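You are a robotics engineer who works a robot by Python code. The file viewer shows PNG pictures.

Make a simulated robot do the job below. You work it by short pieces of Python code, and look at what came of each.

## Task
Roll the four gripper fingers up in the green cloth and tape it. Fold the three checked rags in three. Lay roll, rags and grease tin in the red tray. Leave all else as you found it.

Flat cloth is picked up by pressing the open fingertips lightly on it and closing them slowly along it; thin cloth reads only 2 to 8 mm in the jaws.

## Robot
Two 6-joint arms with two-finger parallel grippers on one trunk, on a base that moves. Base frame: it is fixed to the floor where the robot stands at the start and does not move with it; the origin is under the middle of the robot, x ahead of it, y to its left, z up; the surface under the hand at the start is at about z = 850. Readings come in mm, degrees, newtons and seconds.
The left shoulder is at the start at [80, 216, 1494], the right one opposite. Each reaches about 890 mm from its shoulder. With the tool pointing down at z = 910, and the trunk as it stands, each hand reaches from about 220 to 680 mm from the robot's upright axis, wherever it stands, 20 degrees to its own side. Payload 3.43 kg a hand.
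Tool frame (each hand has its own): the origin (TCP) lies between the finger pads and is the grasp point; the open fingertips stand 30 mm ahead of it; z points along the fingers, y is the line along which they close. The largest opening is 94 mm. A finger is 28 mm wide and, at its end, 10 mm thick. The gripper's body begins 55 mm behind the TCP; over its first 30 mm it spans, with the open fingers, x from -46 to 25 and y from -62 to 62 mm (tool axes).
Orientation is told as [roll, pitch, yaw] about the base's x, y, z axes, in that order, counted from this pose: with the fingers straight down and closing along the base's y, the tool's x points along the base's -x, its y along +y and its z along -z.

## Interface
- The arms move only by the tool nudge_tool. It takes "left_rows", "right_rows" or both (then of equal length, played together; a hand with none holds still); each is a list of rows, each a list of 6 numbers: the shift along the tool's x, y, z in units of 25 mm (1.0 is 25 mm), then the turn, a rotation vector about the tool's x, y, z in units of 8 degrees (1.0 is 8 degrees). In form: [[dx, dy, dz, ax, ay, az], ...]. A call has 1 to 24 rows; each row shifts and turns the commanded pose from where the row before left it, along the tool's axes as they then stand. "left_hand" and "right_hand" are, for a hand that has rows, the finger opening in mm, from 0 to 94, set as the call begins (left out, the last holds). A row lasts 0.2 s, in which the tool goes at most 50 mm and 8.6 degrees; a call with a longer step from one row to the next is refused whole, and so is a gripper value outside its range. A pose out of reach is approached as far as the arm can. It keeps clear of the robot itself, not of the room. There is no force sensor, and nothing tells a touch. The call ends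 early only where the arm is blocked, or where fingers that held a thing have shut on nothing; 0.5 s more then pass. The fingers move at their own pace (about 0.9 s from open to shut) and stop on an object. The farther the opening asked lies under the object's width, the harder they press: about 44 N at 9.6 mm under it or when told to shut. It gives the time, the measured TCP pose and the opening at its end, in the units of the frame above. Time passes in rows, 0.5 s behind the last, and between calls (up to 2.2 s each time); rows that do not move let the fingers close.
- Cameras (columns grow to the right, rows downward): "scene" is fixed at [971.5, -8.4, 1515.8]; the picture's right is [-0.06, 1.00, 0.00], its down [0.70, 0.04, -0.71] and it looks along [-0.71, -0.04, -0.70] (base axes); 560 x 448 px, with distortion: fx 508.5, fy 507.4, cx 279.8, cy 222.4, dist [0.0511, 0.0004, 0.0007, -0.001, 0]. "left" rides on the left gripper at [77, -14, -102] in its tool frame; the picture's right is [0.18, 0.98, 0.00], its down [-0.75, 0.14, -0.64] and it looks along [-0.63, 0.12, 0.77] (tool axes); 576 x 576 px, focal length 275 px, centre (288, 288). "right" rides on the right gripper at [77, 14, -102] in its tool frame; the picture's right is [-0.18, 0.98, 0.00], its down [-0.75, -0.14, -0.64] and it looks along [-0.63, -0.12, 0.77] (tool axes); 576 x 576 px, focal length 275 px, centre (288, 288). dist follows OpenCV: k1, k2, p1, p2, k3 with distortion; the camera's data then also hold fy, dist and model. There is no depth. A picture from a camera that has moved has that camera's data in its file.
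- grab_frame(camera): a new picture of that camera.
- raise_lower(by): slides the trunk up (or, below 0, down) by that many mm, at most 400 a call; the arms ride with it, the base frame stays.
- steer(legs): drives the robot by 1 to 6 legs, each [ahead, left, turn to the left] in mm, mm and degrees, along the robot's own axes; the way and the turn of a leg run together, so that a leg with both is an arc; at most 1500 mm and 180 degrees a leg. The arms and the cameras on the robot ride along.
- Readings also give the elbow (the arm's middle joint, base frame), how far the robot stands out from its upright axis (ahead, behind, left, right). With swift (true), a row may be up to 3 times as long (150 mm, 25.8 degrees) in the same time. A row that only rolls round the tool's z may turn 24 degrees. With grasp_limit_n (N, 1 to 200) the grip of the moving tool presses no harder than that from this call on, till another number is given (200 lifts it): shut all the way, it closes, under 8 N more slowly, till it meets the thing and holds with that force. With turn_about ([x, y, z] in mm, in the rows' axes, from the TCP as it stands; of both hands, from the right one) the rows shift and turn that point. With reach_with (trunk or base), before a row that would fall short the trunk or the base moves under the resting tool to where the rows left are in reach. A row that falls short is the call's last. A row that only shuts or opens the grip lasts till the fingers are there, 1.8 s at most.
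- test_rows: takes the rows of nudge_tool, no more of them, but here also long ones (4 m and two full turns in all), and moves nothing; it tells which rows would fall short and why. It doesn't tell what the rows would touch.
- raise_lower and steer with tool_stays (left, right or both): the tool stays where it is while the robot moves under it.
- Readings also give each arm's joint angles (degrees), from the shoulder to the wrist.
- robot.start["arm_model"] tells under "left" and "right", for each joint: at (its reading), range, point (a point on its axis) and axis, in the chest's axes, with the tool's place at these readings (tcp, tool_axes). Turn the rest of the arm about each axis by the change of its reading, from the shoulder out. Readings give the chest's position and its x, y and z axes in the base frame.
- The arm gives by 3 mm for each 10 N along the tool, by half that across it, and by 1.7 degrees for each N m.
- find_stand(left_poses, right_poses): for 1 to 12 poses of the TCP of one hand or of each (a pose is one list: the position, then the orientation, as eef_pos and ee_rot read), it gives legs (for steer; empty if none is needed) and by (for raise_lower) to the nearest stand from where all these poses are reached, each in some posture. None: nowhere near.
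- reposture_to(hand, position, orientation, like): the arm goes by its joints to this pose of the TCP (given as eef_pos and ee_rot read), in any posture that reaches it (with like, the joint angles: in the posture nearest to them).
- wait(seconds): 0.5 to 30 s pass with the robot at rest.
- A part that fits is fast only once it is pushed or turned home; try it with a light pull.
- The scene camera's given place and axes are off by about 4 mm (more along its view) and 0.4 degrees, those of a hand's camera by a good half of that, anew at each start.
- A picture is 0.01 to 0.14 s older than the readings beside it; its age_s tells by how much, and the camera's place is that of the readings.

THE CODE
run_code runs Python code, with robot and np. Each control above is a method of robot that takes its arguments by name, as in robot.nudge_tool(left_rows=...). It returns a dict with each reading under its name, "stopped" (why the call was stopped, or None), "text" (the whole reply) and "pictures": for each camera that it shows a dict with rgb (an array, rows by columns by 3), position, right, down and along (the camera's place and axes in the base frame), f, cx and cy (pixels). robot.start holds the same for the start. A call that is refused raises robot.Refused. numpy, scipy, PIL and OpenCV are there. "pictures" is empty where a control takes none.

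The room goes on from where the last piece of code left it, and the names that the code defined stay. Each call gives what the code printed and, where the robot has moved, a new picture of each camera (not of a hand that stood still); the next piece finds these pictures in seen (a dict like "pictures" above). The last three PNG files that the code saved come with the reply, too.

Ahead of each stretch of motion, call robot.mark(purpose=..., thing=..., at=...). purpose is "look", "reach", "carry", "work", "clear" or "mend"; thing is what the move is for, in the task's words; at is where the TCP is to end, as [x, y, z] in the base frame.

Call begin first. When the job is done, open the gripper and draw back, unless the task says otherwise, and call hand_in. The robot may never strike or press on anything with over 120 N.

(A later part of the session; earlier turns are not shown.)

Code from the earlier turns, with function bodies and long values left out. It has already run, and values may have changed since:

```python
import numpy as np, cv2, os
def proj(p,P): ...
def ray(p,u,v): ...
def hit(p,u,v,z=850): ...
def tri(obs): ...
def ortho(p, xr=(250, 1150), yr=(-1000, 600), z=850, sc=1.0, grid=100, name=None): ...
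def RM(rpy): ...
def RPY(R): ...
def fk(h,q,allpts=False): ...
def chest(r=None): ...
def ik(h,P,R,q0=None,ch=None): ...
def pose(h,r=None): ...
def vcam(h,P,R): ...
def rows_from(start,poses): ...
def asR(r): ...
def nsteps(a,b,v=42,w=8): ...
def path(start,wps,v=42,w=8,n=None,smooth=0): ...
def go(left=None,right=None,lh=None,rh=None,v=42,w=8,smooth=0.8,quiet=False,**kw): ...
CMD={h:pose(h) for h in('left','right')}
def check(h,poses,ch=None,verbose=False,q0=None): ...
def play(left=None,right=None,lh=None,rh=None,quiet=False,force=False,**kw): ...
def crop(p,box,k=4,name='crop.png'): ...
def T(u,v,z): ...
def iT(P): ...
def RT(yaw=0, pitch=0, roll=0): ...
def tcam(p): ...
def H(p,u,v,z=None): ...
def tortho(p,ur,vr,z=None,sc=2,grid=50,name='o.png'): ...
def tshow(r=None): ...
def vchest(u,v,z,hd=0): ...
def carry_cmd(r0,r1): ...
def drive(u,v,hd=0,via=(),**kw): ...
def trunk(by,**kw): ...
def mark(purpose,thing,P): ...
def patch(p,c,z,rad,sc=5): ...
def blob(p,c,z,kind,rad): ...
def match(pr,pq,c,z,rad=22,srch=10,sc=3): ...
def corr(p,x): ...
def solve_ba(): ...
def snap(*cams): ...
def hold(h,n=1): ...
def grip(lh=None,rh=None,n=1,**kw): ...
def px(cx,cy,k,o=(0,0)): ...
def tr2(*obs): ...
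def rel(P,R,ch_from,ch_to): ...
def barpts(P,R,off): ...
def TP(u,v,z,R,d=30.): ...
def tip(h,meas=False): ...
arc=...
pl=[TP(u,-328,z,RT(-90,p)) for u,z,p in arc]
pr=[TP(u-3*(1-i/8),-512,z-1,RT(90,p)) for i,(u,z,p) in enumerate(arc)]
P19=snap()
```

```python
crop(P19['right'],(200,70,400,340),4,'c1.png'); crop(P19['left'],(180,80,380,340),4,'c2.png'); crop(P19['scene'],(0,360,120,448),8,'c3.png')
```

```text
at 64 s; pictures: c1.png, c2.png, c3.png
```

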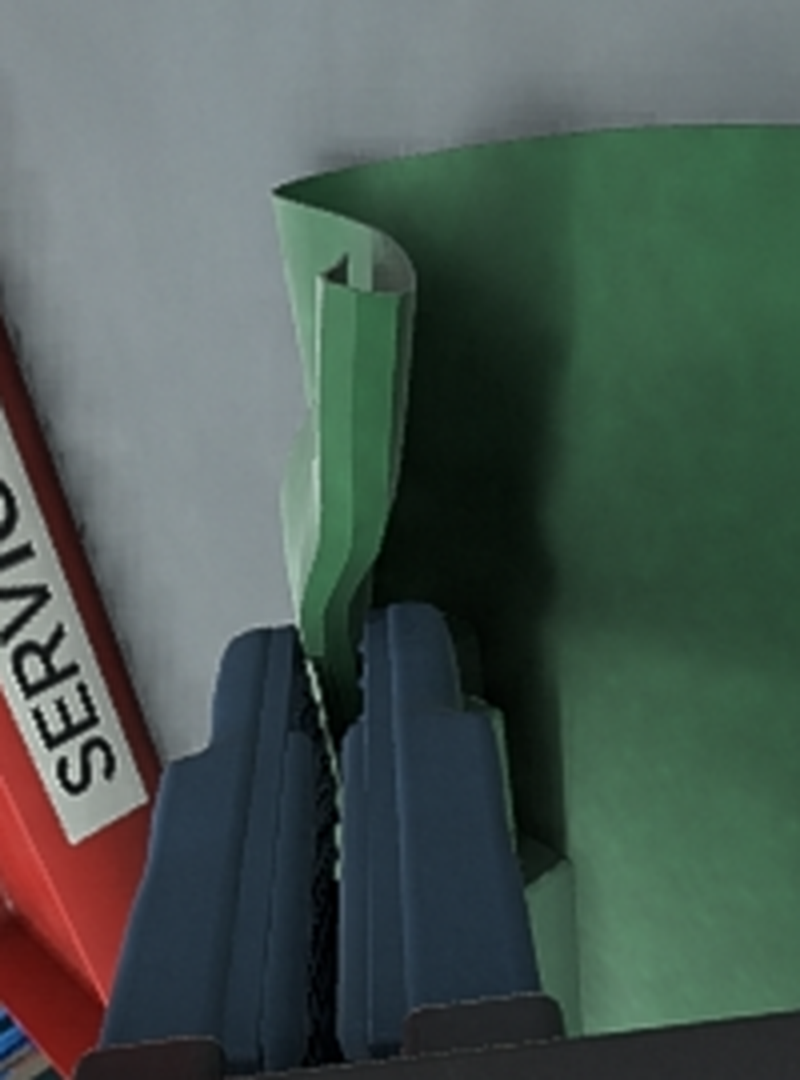

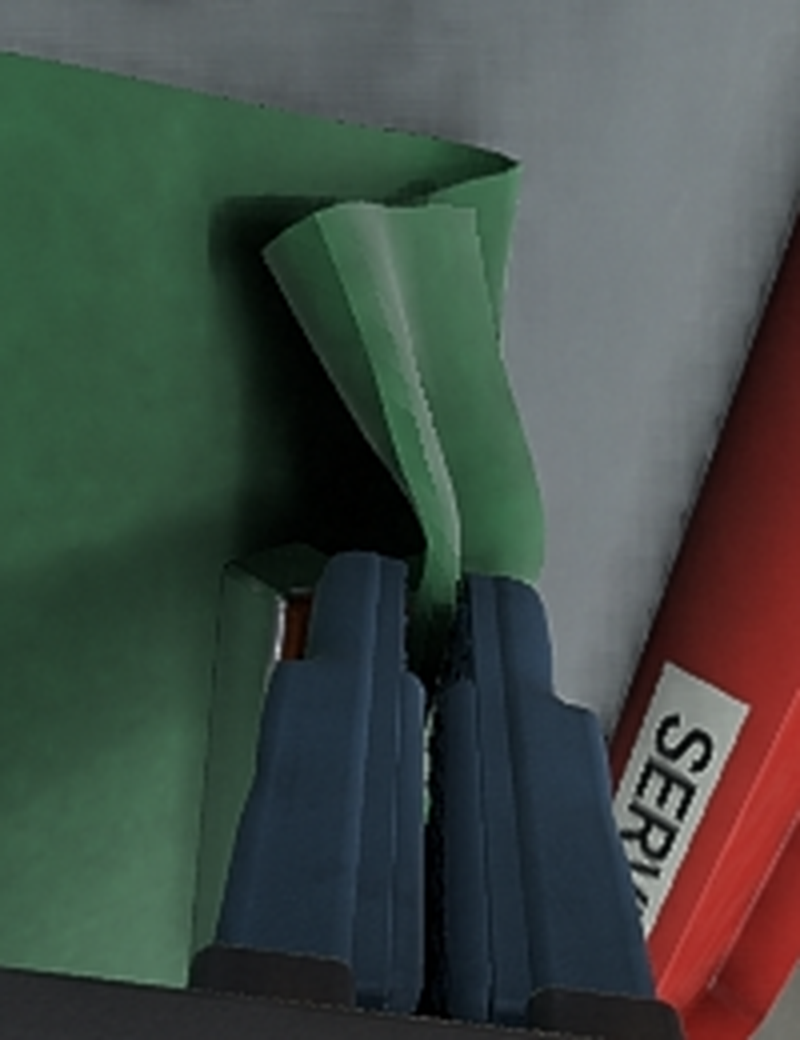

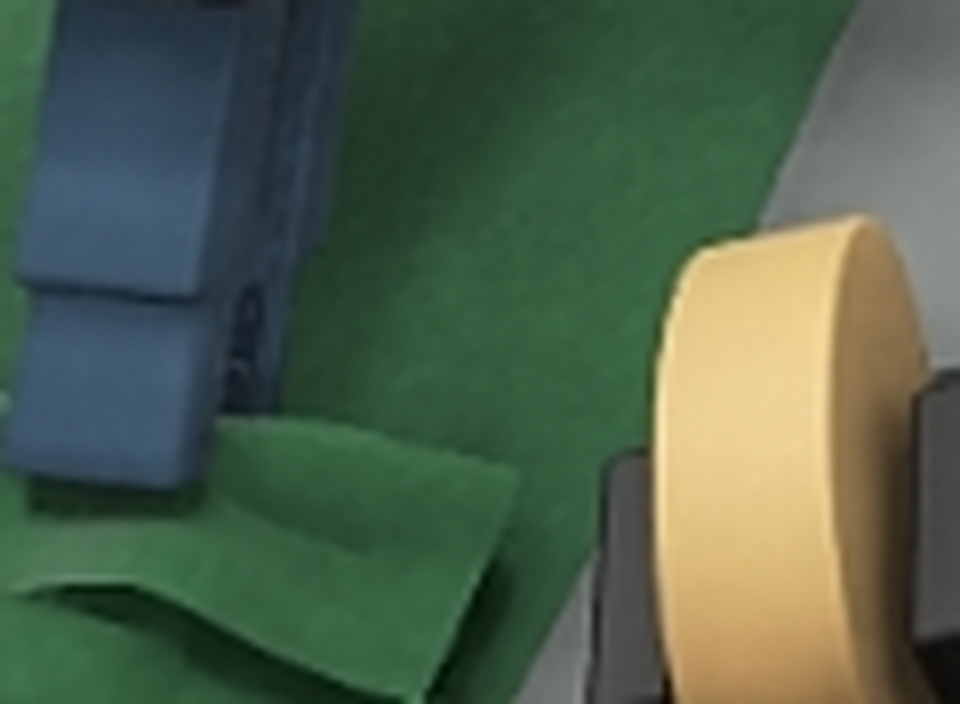

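```python
mark('clear','green cloth',TP(200,-328,895,RT(-90,-50))[0])
pl=[CMD['left']]*2+[TP(u,-328,z,RT(-90,-50)) for u,z in[(240,890),(230,890),(218,889),(204,890)]]
pr=[CMD['right']]*2+[TP(u,-512,z,RT(90,-50)) for u,z in[(240,890),(230,890),(218,889),(204,890)]]
play(pl,pr,16,16,grasp_limit_n=200)
P20=snap()
crop(P20['right'],(130,60,430,340),4,'c1.png'); crop(P20['left'],(150,60,450,340),4,'c2.png')
```

```text
left uvz [ 180.5 -327.8  908.9] cmd [ 181.  -328.   909.3] rot err [ 0.1 -0.   0.1] w 15.7 q [-37.2, -20.9, 0.0, 102.8, -40.6, -46.6, -32.8]
right uvz [ 180.1 -513.5  909.9] cmd [ 181.  -512.   909.3] rot err [-0.1 -0.1  0.2] w 16.5 q [-33.9, -21.9, 0.0, 103.6, -37.8, -43.2, -38.0]
base uv [-226.  -411.5] hd -0.7 chest z 1474.0 t 66.0 stopped None
at 66 s; pictures: scene, right, left, c1.png, c2.png
```

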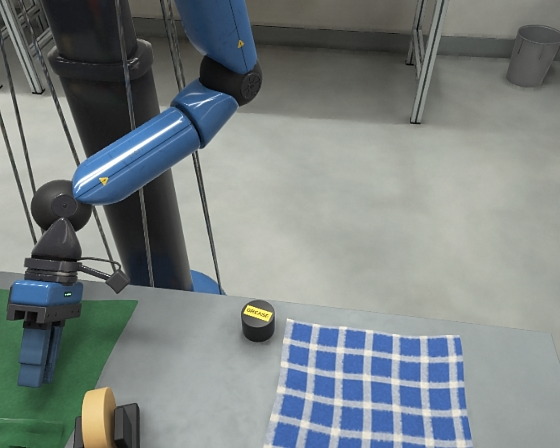

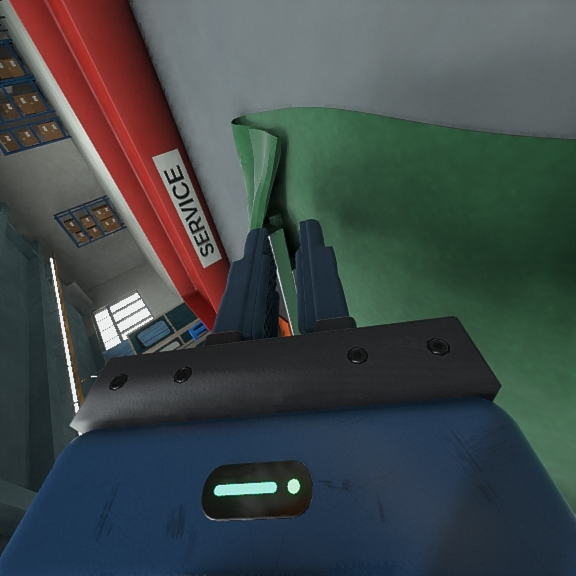

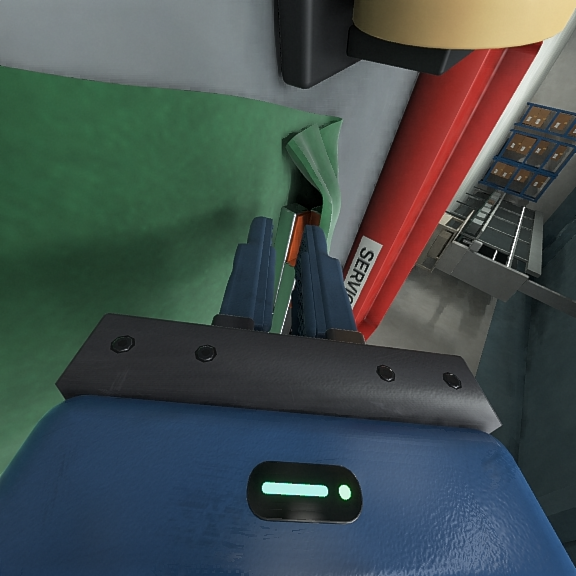

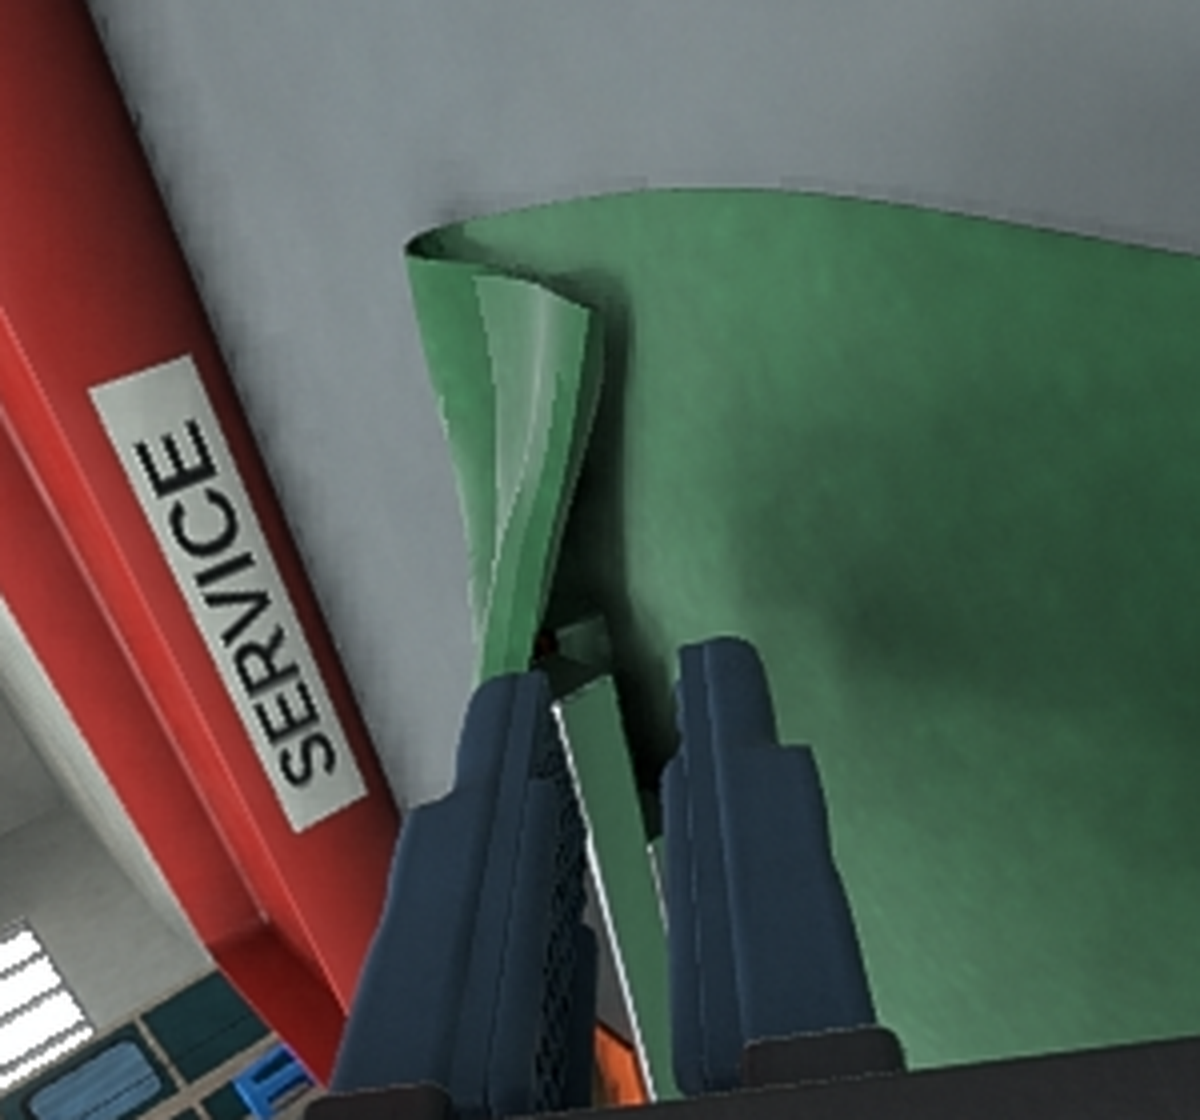

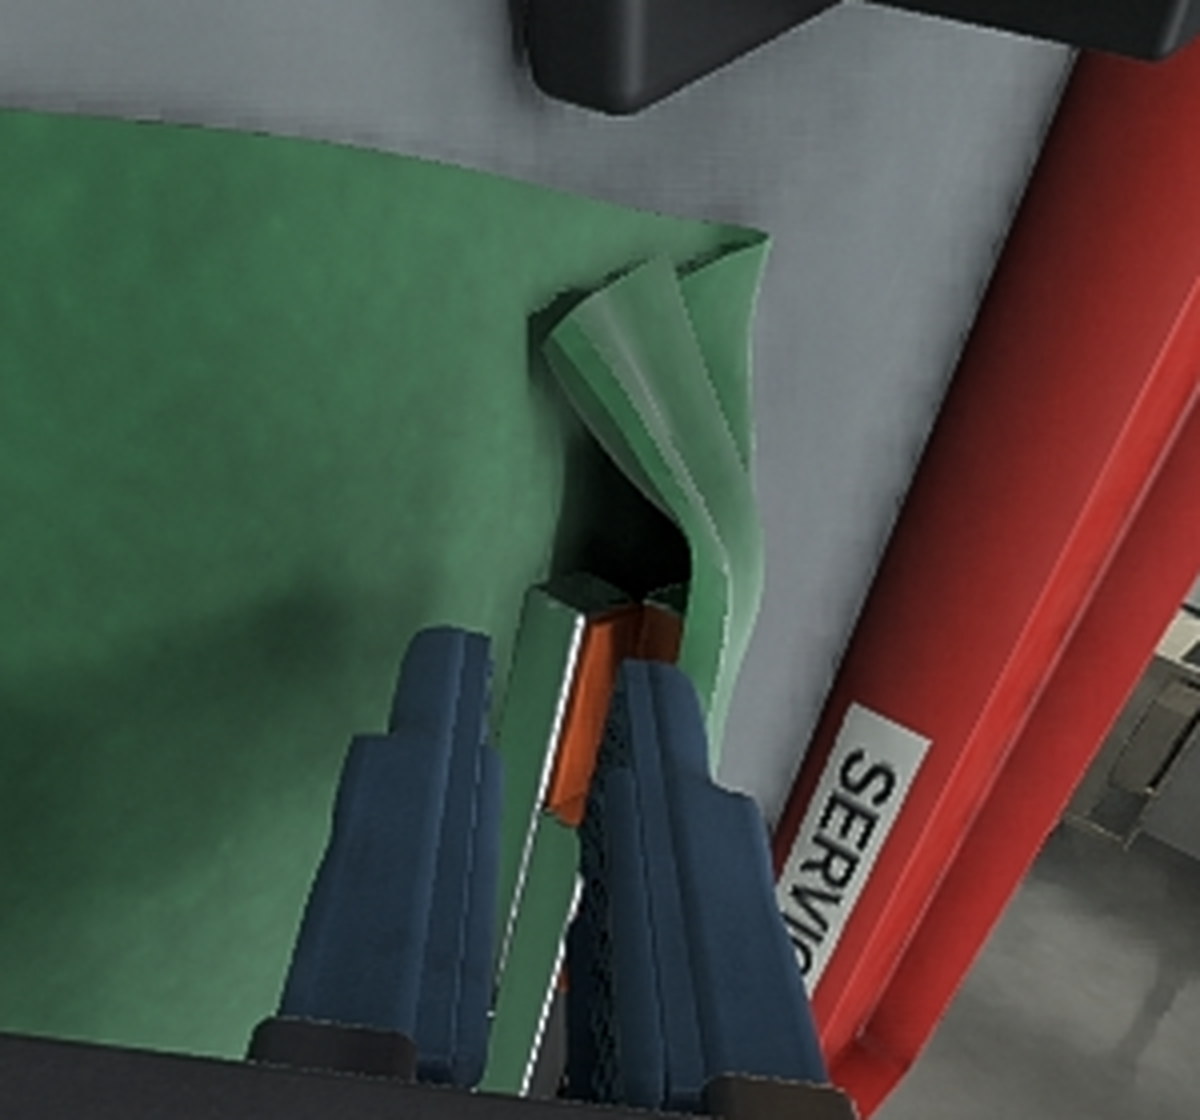

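```python
mark('reach','green cloth',T(262,-416,950))
go(left=[(T(200,-350,945),RT(-90,-35)),(T(258,-405,965),RT(-90,0))],right=[(T(195,-560,945),RT(90,-35,10)),(T(245,-635,950),RT(90,0,28))],lh=70,rh=70)
P21=snap()
crop(P21['right'],(130,60,430,340),4,'c1.png'); crop(P21['left'],(130,20,450,340),4,'c2.png')
```

```text
left uvz [ 258.4 -405.8  964.1] cmd [ 258. -405.  965.] rot err [-0.  -0.2 -0.1] w 70.1 q [-26.7, 16.1, 0.0, 86.5, -0.1, -102.4, -62.7]
right uvz [ 245.6 -635.7  950.1] cmd [ 245. -635.  950.] rot err [-0.1  0.1  0. ] w 70.5 q [13.9, 8.5, 0.0, 90.0, 27.8, -104.4, -99.0]
base uv [-225.9 -411.4] hd -0.7 chest z 1474.0 t 68.7 stopped None
at 69 s; pictures: scene, right, left, c1.png, c2.png
```

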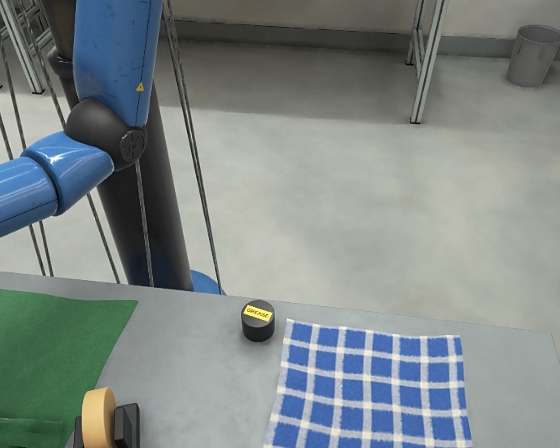

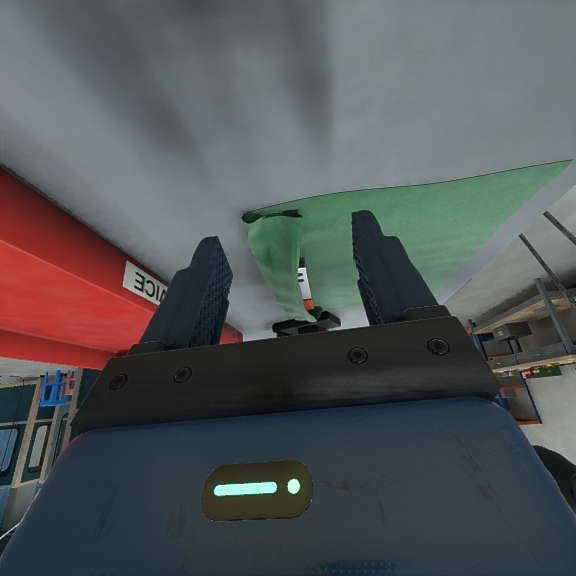

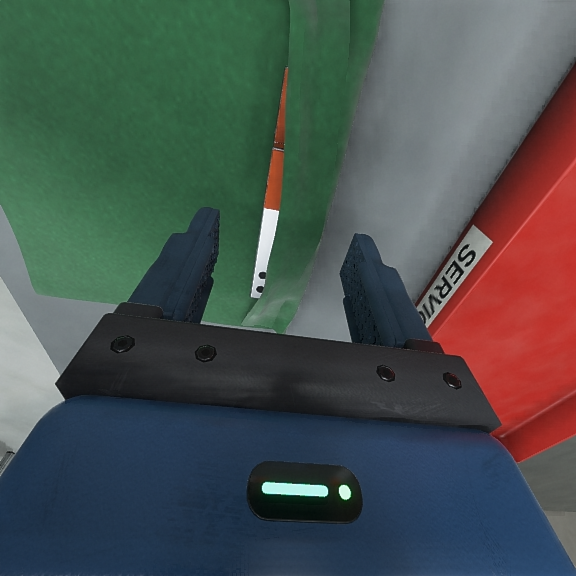

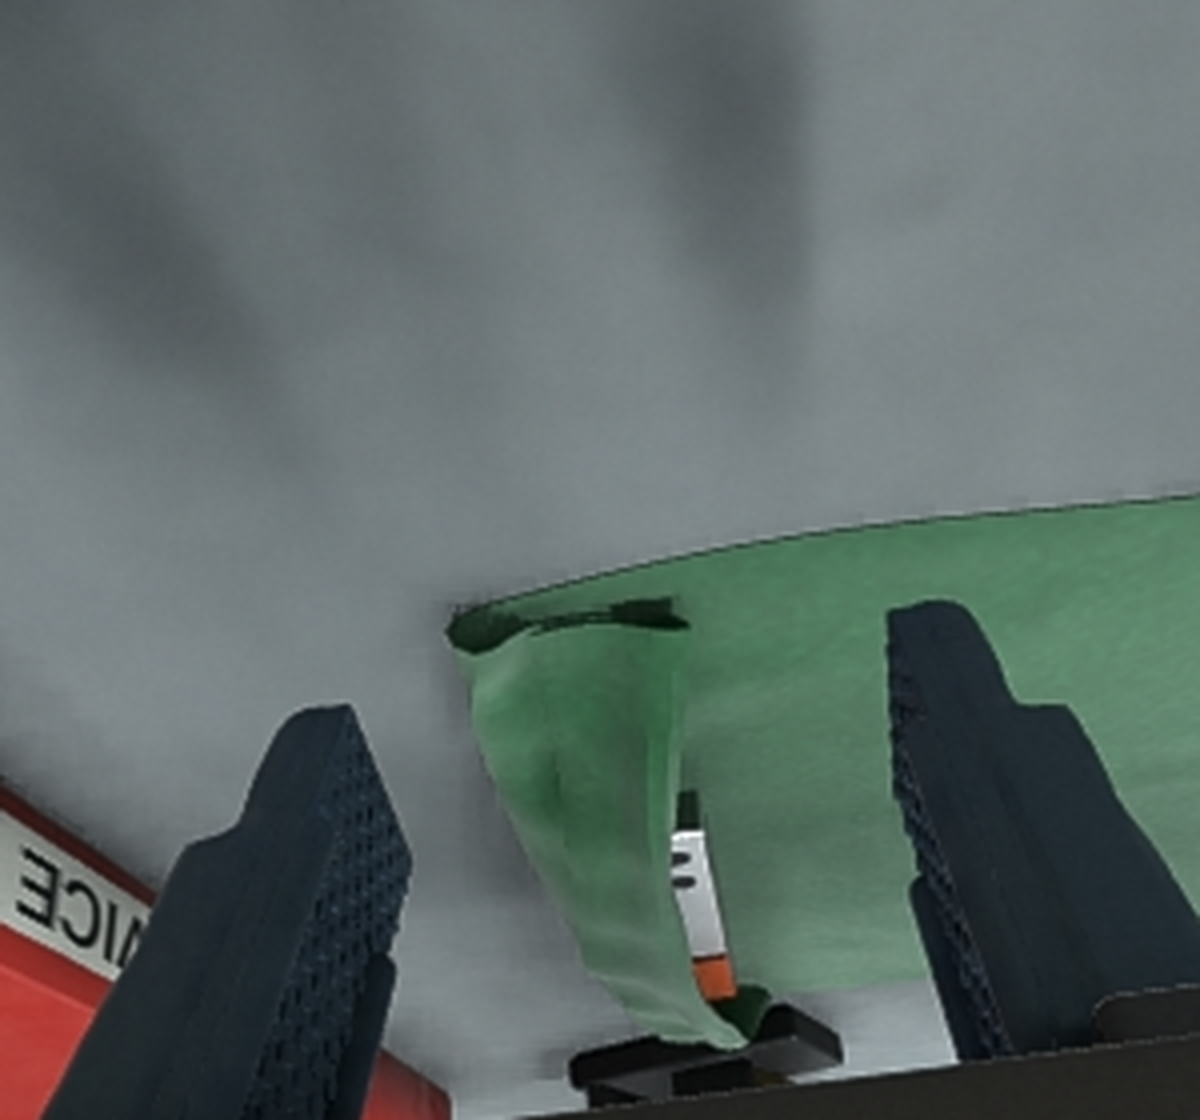

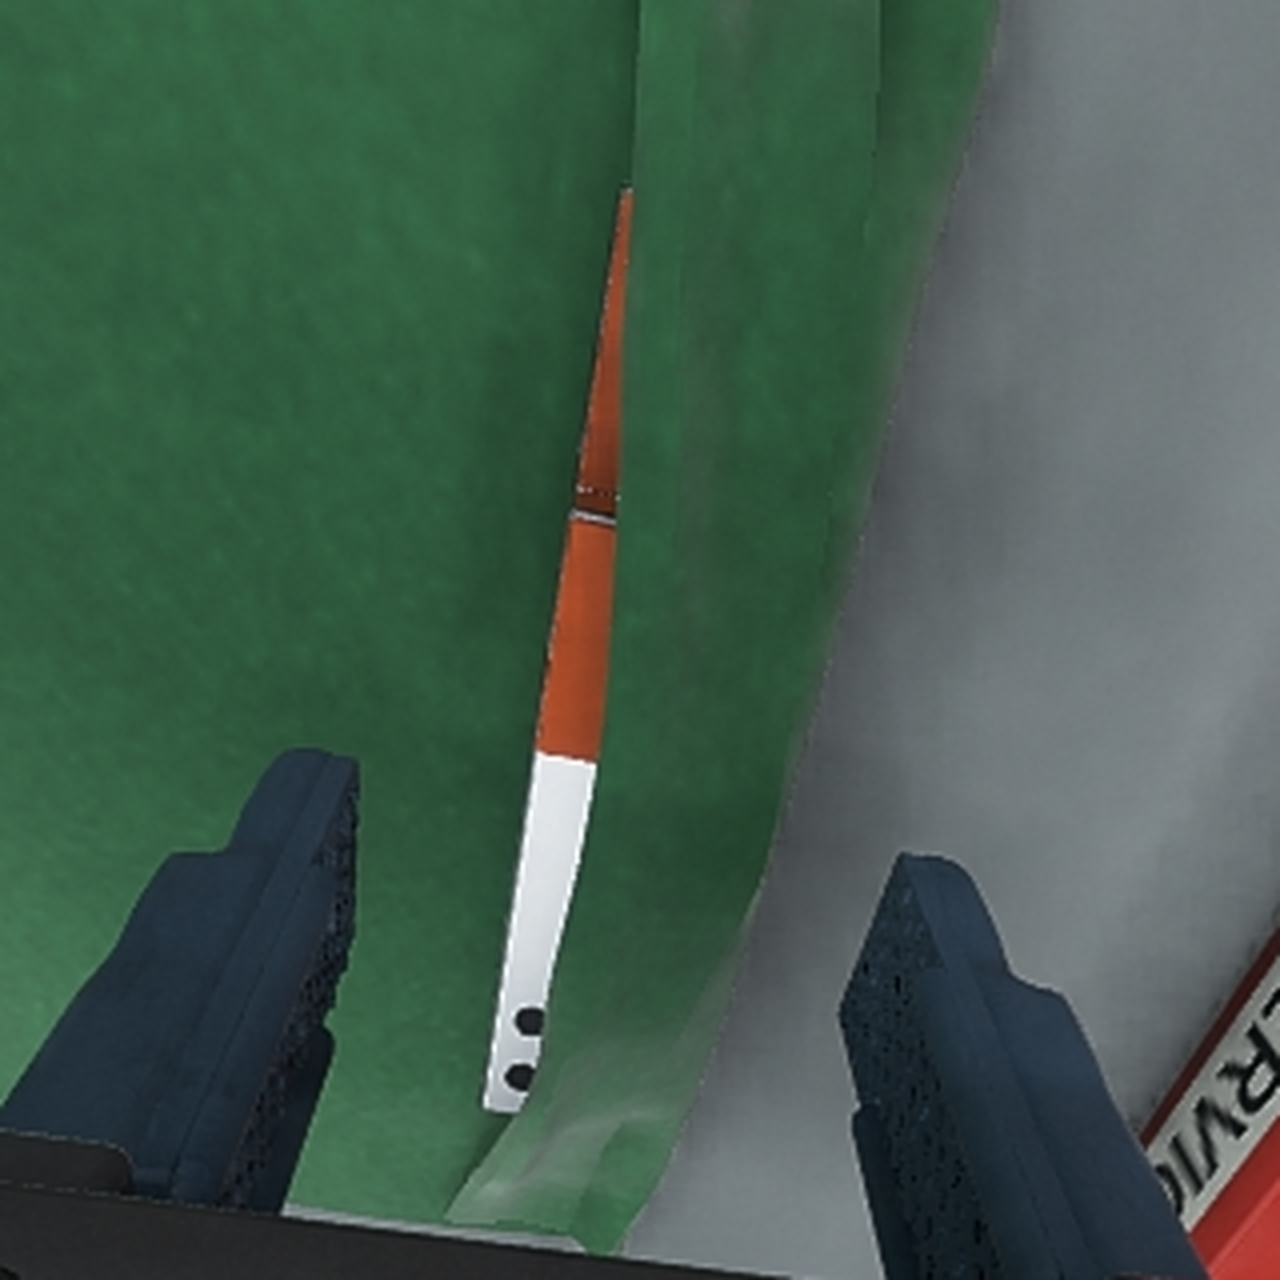

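```python
tortho(P21['left'],(200,330),(-580,-300),z=881,sc=4,grid=10,name='o1.png')
tortho(P21['left'],(200,330),(-580,-300),z=858,sc=4,grid=10,name='o2.png')
YAW={'left':-90,'right':90}
def CP(h,u,v,z,th,e=8.,lat=0.,roll=0.):
    "pose with the fingertips e mm past the bundle axis (u,z), leaning th; lat shifts along the closing line, + = toward the far/upper jaw"
    R=RT(YAW[h],th,roll); t=np.radians(th)
    return (T(u+lat*np.cos(t),v,z-lat*np.sin(t))-R[:,2]*(30-e),R)
for h,v in(('left',-392),('right',-442)):
    for u in(240,200):
        for th in(20,0,-35,-70): print(h,u,th,ik(h,*CP(h,u,v,884,th)))
def test(pl=None,pr=None):
    a={}
    if pl: a['left_rows']=rows_from(CMD['left'],pl)
    if pr: a['right_rows']=rows_from(CMD['right'],pr)
    return robot.test_rows(**a)['text']
print(test([CP('left',237,-300,884,20,-50),CP('left',237,-300,884,20,-50),CP('left',237,-392,884,20,-50),CP('left',237,-392,884,20,8)],[CP('right',262,-442,866,0,8),CP('right',237,-442,884,-70,8)]+[CP('right',237,-442,884,-70,8)]*2))
print(test([CP('left',237,-392,884,-70,8)]*3,[CP('right',237,-530,884,20,-50),CP('right',237,-442,884,20,-50),CP('right',237,-442,884,20,8)]))
print(test([CP('left',237,-305,884,-25,-50)],[CP('right',237,-442,884,-25,8)]))
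print(test([CP('left',237,-380,884,-25,8)],[CP('right',237,-442,884,-25,8)]))
```

```text
left 240 20 (array([ -22.1,   25.6,    0. ,   59.2,    7.8, -103.2,  -66.6]), 0.0)
left 240 0 (array([-26.1,  12.2,   0. ,  81.4,  -0. , -93.6, -63.1]), 0.0)
left 240 -35 (array([-36.7,  -5.1,   0. ,  94.6, -23.2, -62.4, -46.7]), 0.0)
left 240 -70 (array([-47.9,  -9.4,   0. ,  78.2, -82.3, -45.3,  10.3]), 0.0)
left 200 20 (array([ -24.1,   18.4,    0. ,   70.2,    8.6, -106.7,  -64.1]), 0.0)
left 200 0 (array([-28.8,   6.4,   0. ,  89. ,  -0. , -95.4, -60.5]), 0.0)
left 200 -35 (array([-41.5, -10. ,   0. ,  99.3, -25.3, -64.2, -41.8]), 0.0)
left 200 -70 (array([-55.2, -13. ,   0. ,  81.5, -80.9, -52. ,  12.2]), 0.0)
right 240 20 (array([ -22.4,   25.9,    0. ,   58.7,    7.4, -103.2,  -67.8]), 0.0)
right 240 0 (array([-26.2,  12.3,   0. ,  81.3,  -0. , -93.6, -64.6]), 0.0)
right 240 -35 (array([-36.2,  -5.4,   0. ,  94.8, -22.2, -61.7, -48.7]), 0.0)
right 240 -70 (array([-47. ,  -9.9,   0. ,  78.7, -82.9, -43.2,  10. ]), 0.0)
right 200 20 (array([ -24.2,   18.6,    0. ,   70. ,    8.2, -106.8,  -65.4]), 0.0)
right 200 0 (array([-28.6,   6.4,   0. ,  88.9,  -0. , -95.4, -62.1]), 0.0)
right 200 -35 (array([-40.8, -10.3,   0. ,  99.6, -24.4, -63.3, -43.9]), 0.0)
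right 200 -70 (array([-54.2, -13.7,   0. ,  82.1, -81.6, -49.7,  12. ]), 0.0)
left hand would fall short: row 1 (row 1: joint 5 at its end (1 is at the shoulder); short by 4.0 mm and 1.0 degrees; another posture of the arm reaches the last pose; with reach_with the robot looks for a place from which the rows are in reach)
every row is in reach
every row is in reach
right hand would fall short: row 1 (row 1: the arm would meet the other arm; short by 14.0 mm and 3.0 degrees; another posture of the arm reaches the last pose; with reach_with the robot looks for a place from which the rows are in reach)
at 69 s; pictures: scene, o1.png, o2.png
```

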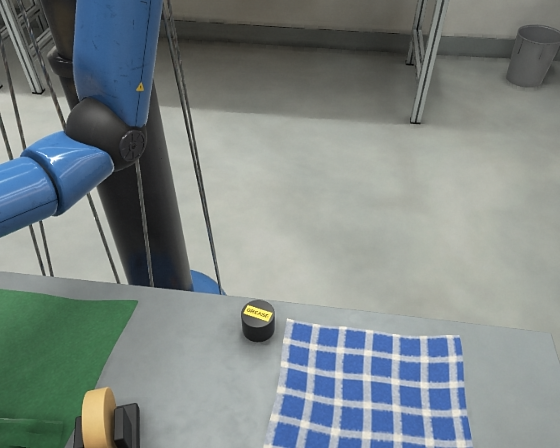

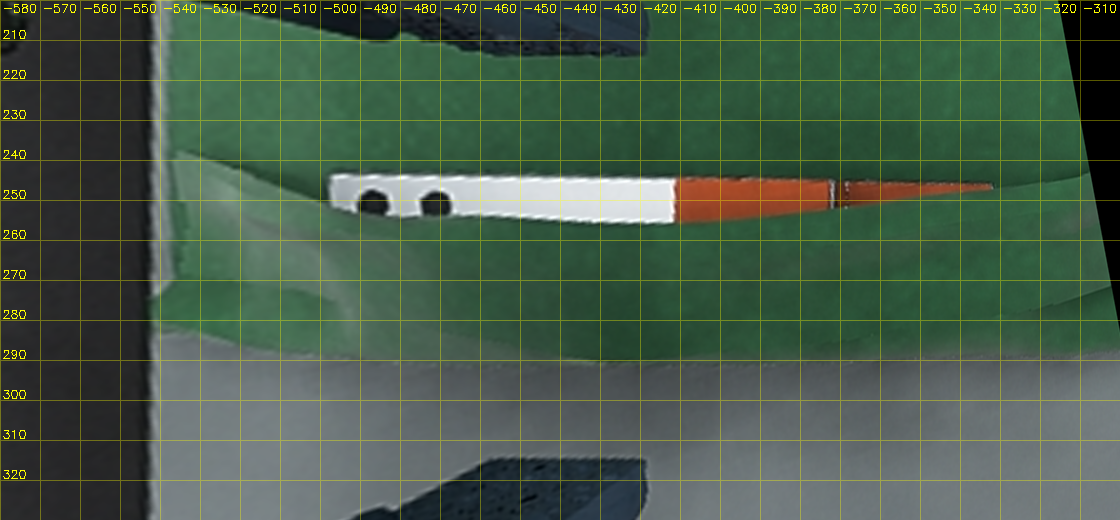

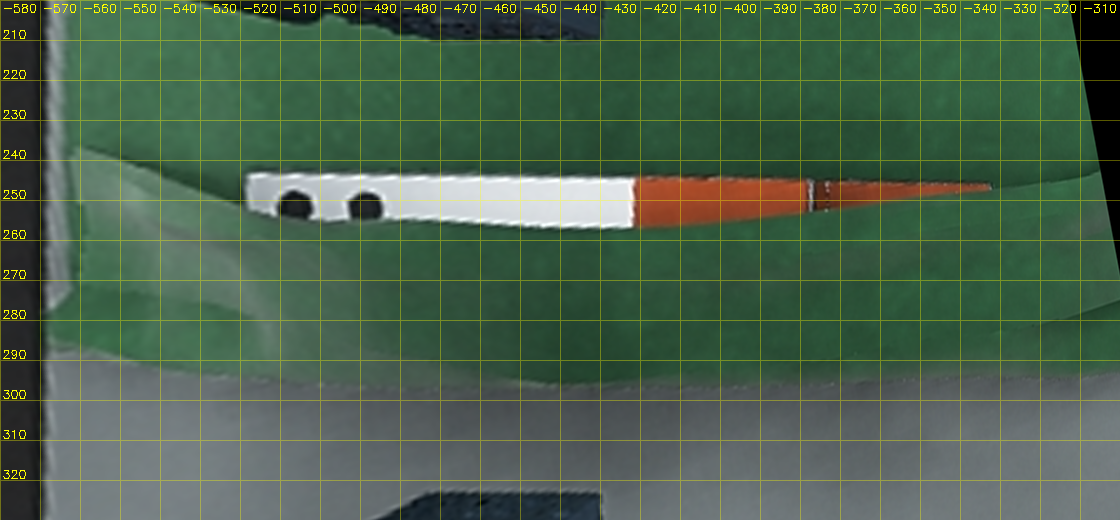

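```python
mark('mend','green cloth',T(190,-356,893))
wl=[(T(267,-356,945),RT(-90)),(T(269,-356,913.5),RT(-90),16)]
wr=[(T(262,-520,960),RT(90,0,8)),(T(269,-478,940),RT(90)),(T(269,-478,913),RT(90),16)]
n=max(len(path(CMD['left'],wl)),len(path(CMD['right'],wr)))
pl=path(CMD['left'],wl,n=n,smooth=.6); pr=path(CMD['right'],wr,n=n,smooth=.6)
st=[(255,913.5),(241,913.5),(227,913.5),(213,913.5),(201,912),(192,907),(190,899),(190,891)]
pl+=[(T(u,-356,z),RT(-90)) for u,z in st]; pr+=[(T(u,-478,z-.5),RT(90)) for u,z in st]
t=test(pl,pr); print(t,len(pl)); assert 'every' in t
play(pl,pr)
P22=snap()
crop(P22['right'],(130,60,430,340),4,'c1.png'); crop(P22['left'],(150,60,450,340),4,'c2.png')
```

```text
every row is in reach 14
left uvz [ 190.1 -356.3  889.7] cmd [ 190. -356.  891.] rot err [-0.  -0.2 -0.1] w 70.1 q [-24.8, 2.4, 0.0, 90.9, -0.1, -93.1, -64.6]
right uvz [ 189.6 -479.2  890.5] cmd [ 190.  -478.   890.5] rot err [-0.1 -0.2 -0.1] w 70.5 q [-24.4, 2.4, 0.0, 91.1, -0.2, -93.3, -66.2]
base uv [-226.  -411.5] hd -0.7 chest z 1474.0 t 72.1 stopped None
at 73 s; pictures: scene, right, left, c1.png, c2.png
```

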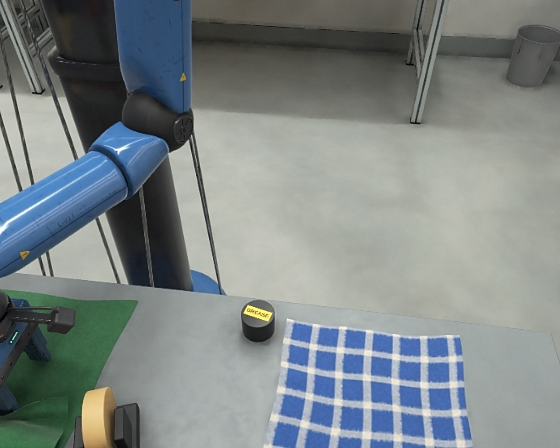

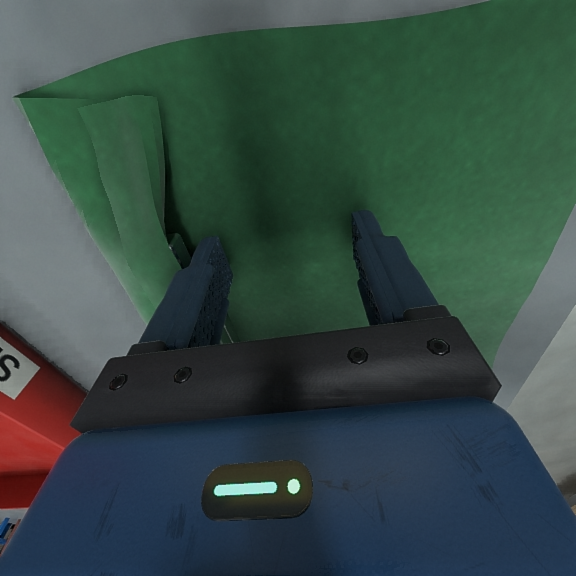

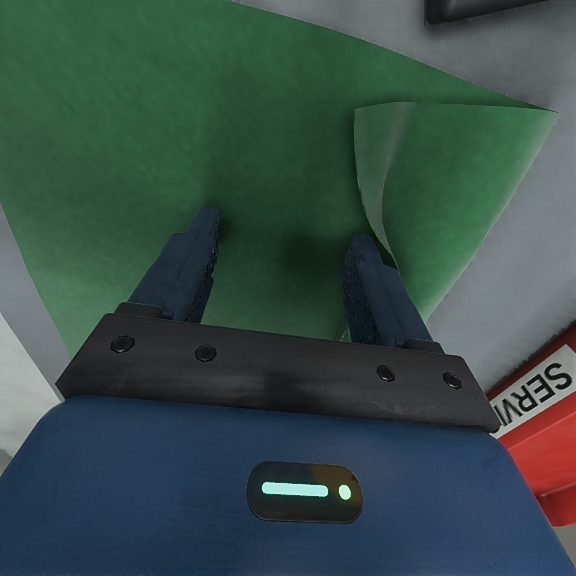

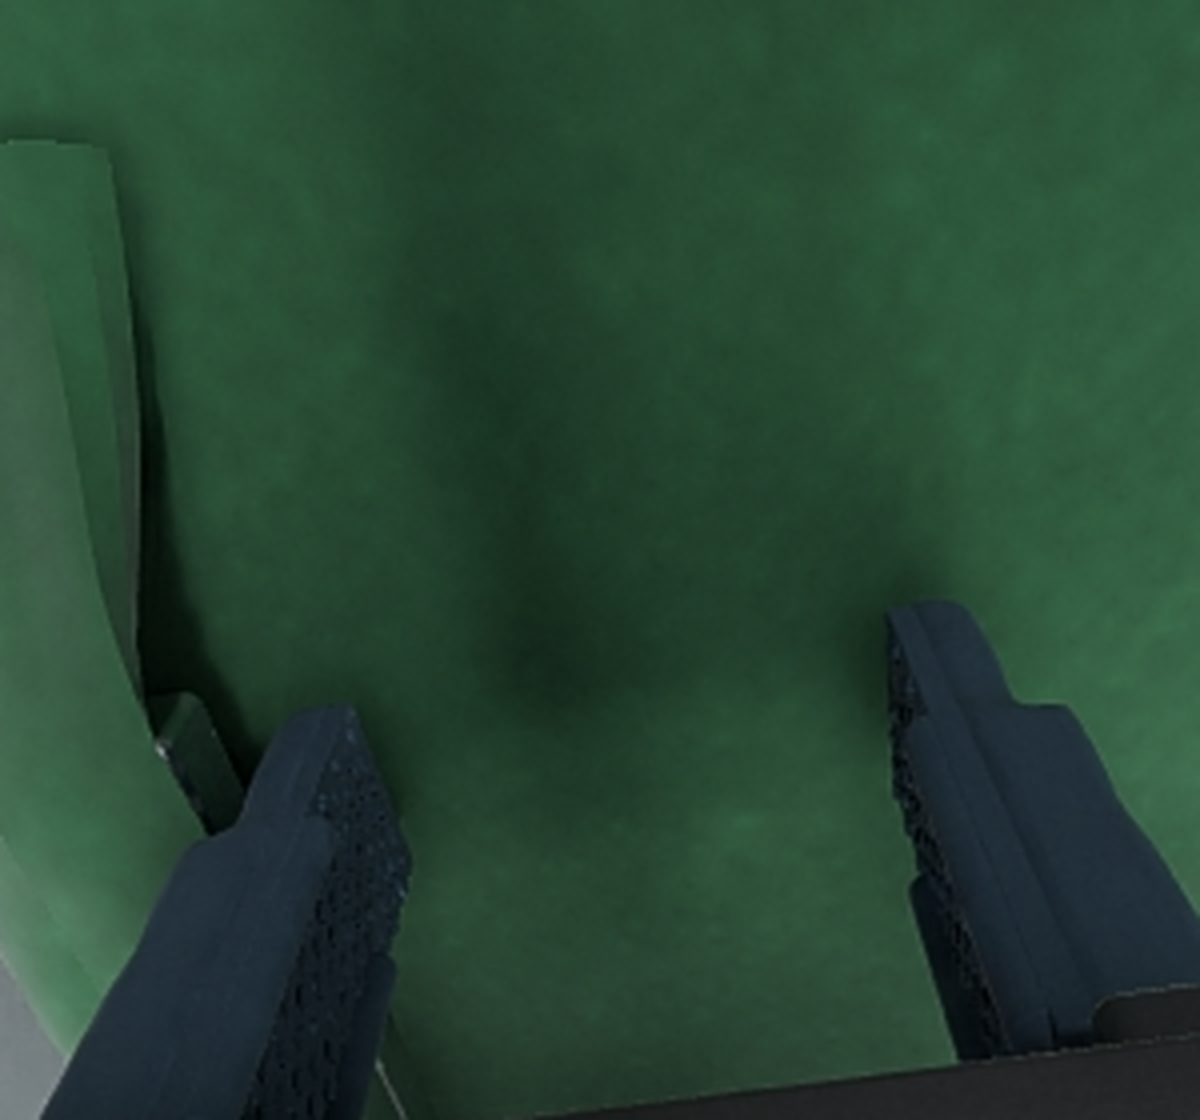

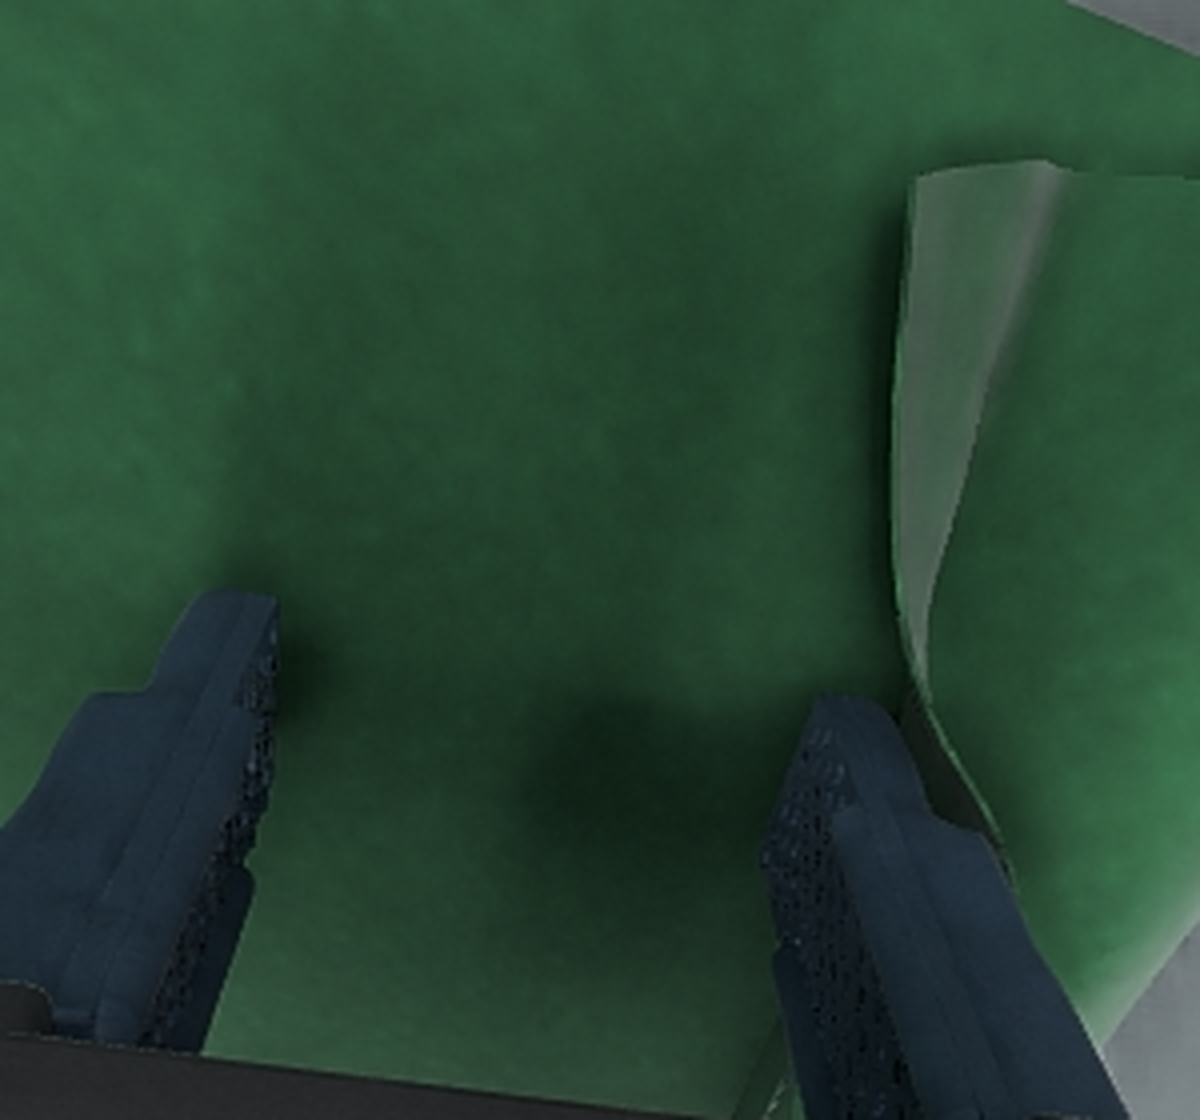

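```python
mark('reach','green cloth',T(262,-442,955))
go(left=[(T(180,-354,925),RT(-90),25),(T(215,-325,965),RT(-90)),(T(245,-305,975),RT(-90,0,-8))],right=[(T(180,-478,925),RT(90),25),(T(215,-465,955),RT(90)),(T(262,-448,958),RT(90))],smooth=.5)
P23=snap()
tortho(P23['left'],(190,330),(-580,-250),z=881,sc=3.6,grid=10,name='o1.png')
tortho(P23['right'],(190,330),(-580,-250),z=881,sc=3.6,grid=10,name='o2.png')
```

```text
left uvz [ 245.9 -304.5  973.8] cmd [ 245. -305.  975.] rot err [-0.1 -0.1 -0.2] w 70.1 q [-10.8, 7.4, 0.0, 99.7, 8.2, -105.2, -76.3]
right uvz [ 263.4 -448.   957.3] cmd [ 262. -448.  958.] rot err [-0.1 -0.1 -0.1] w 70.5 q [-24.2, 15.4, 0.0, 86.4, -0.2, -101.6, -66.4]
base uv [-225.9 -411.4] hd -0.7 chest z 1474.0 t 74.6 stopped None
at 75 s; pictures: scene, right, left, o1.png, o2.png
```

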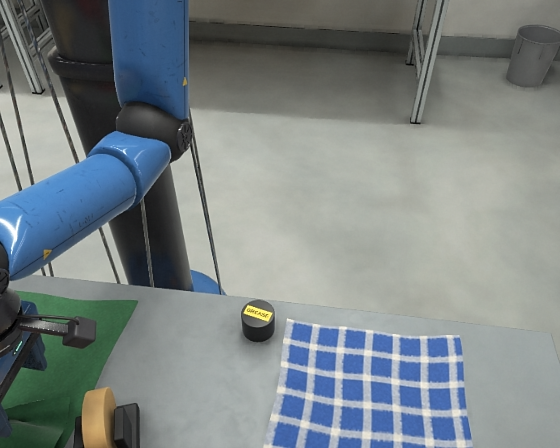

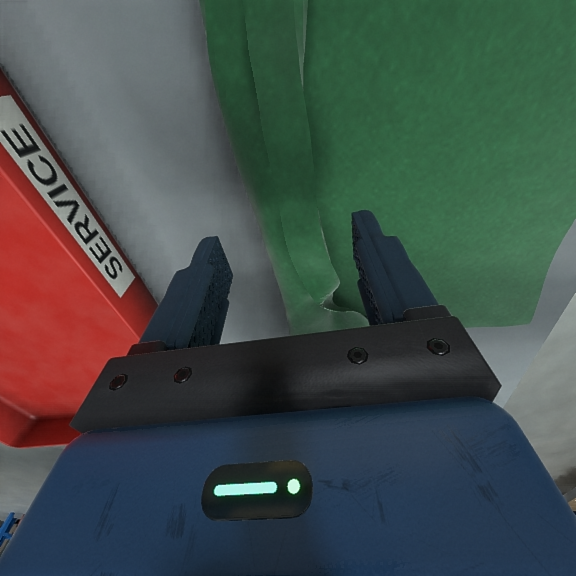

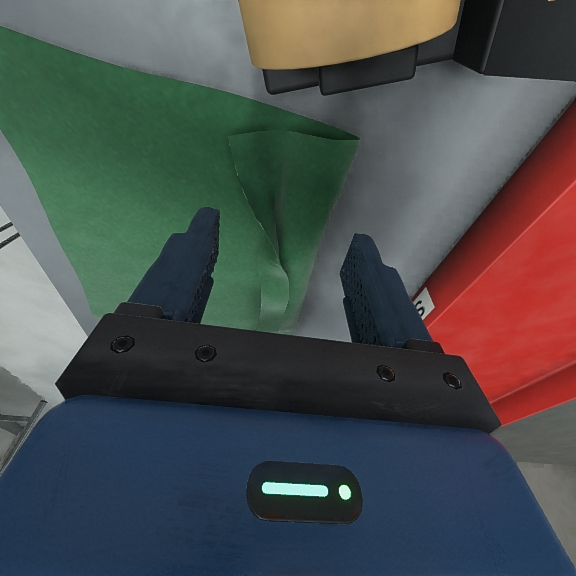

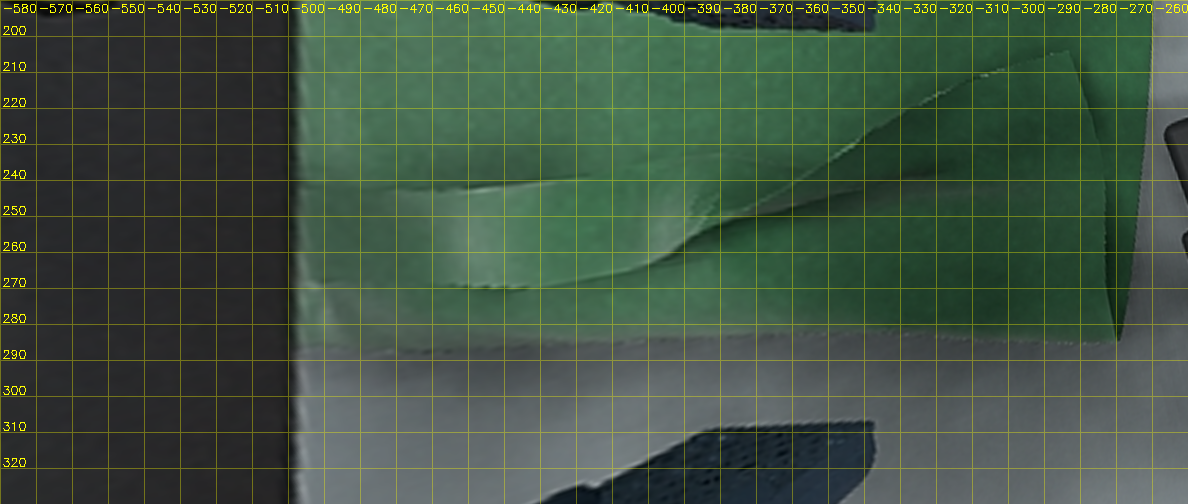

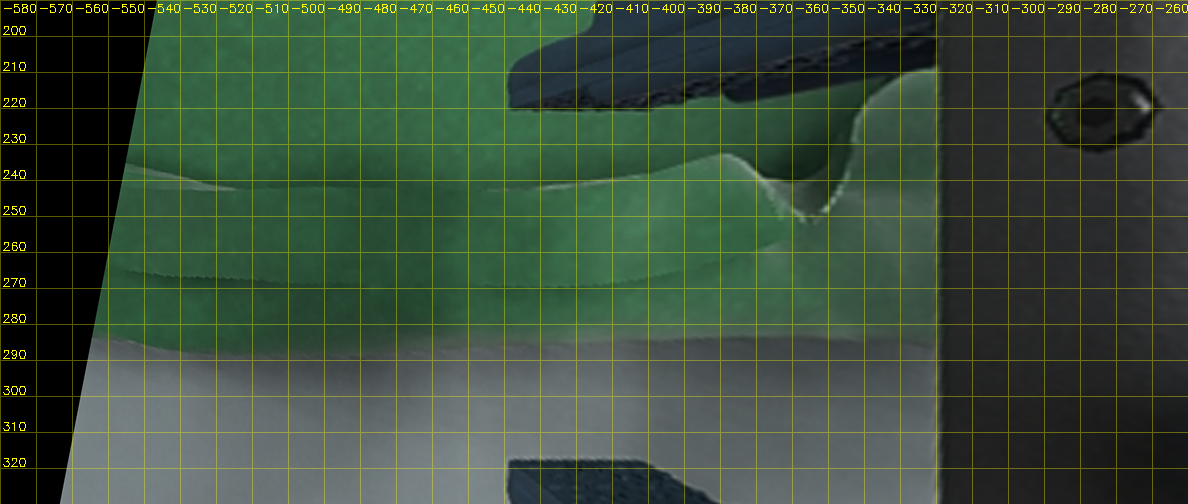

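```python
mark('work','green cloth',CP('right',263,-442,866,0,9)[0])
go(right=[CP('right',264,-442,895,0,9)+(25,),CP('right',264,-442,866,0,9)+(14,)],quiet=True)
play(None,[CP('right',263.5,-442,866,0,9)]+[CP('right',263,-442,866,0,9)]*6,None,0,grasp_limit_n=32)
P24=snap()
```

```text
left uvz [ 245.  -305.   974.2] cmd [ 245. -305.  975.] rot err [-0.1 -0.2 -0.2] w 70.1 q [-10.8, 7.4, 0.0, 99.7, 8.2, -105.2, -76.3]
right uvz [ 262.5 -442.9  887.2] cmd [ 263. -442.  887.] rot err [-0.1 -0.2 -0.2] w 36.7 q [-24.9, 16.0, 0.0, 72.8, -0.2, -88.7, -65.7]
base uv [-226.  -411.5] hd -0.7 chest z 1474.0 t 79.2 stopped None
at 79 s; pictures: scene, right
```

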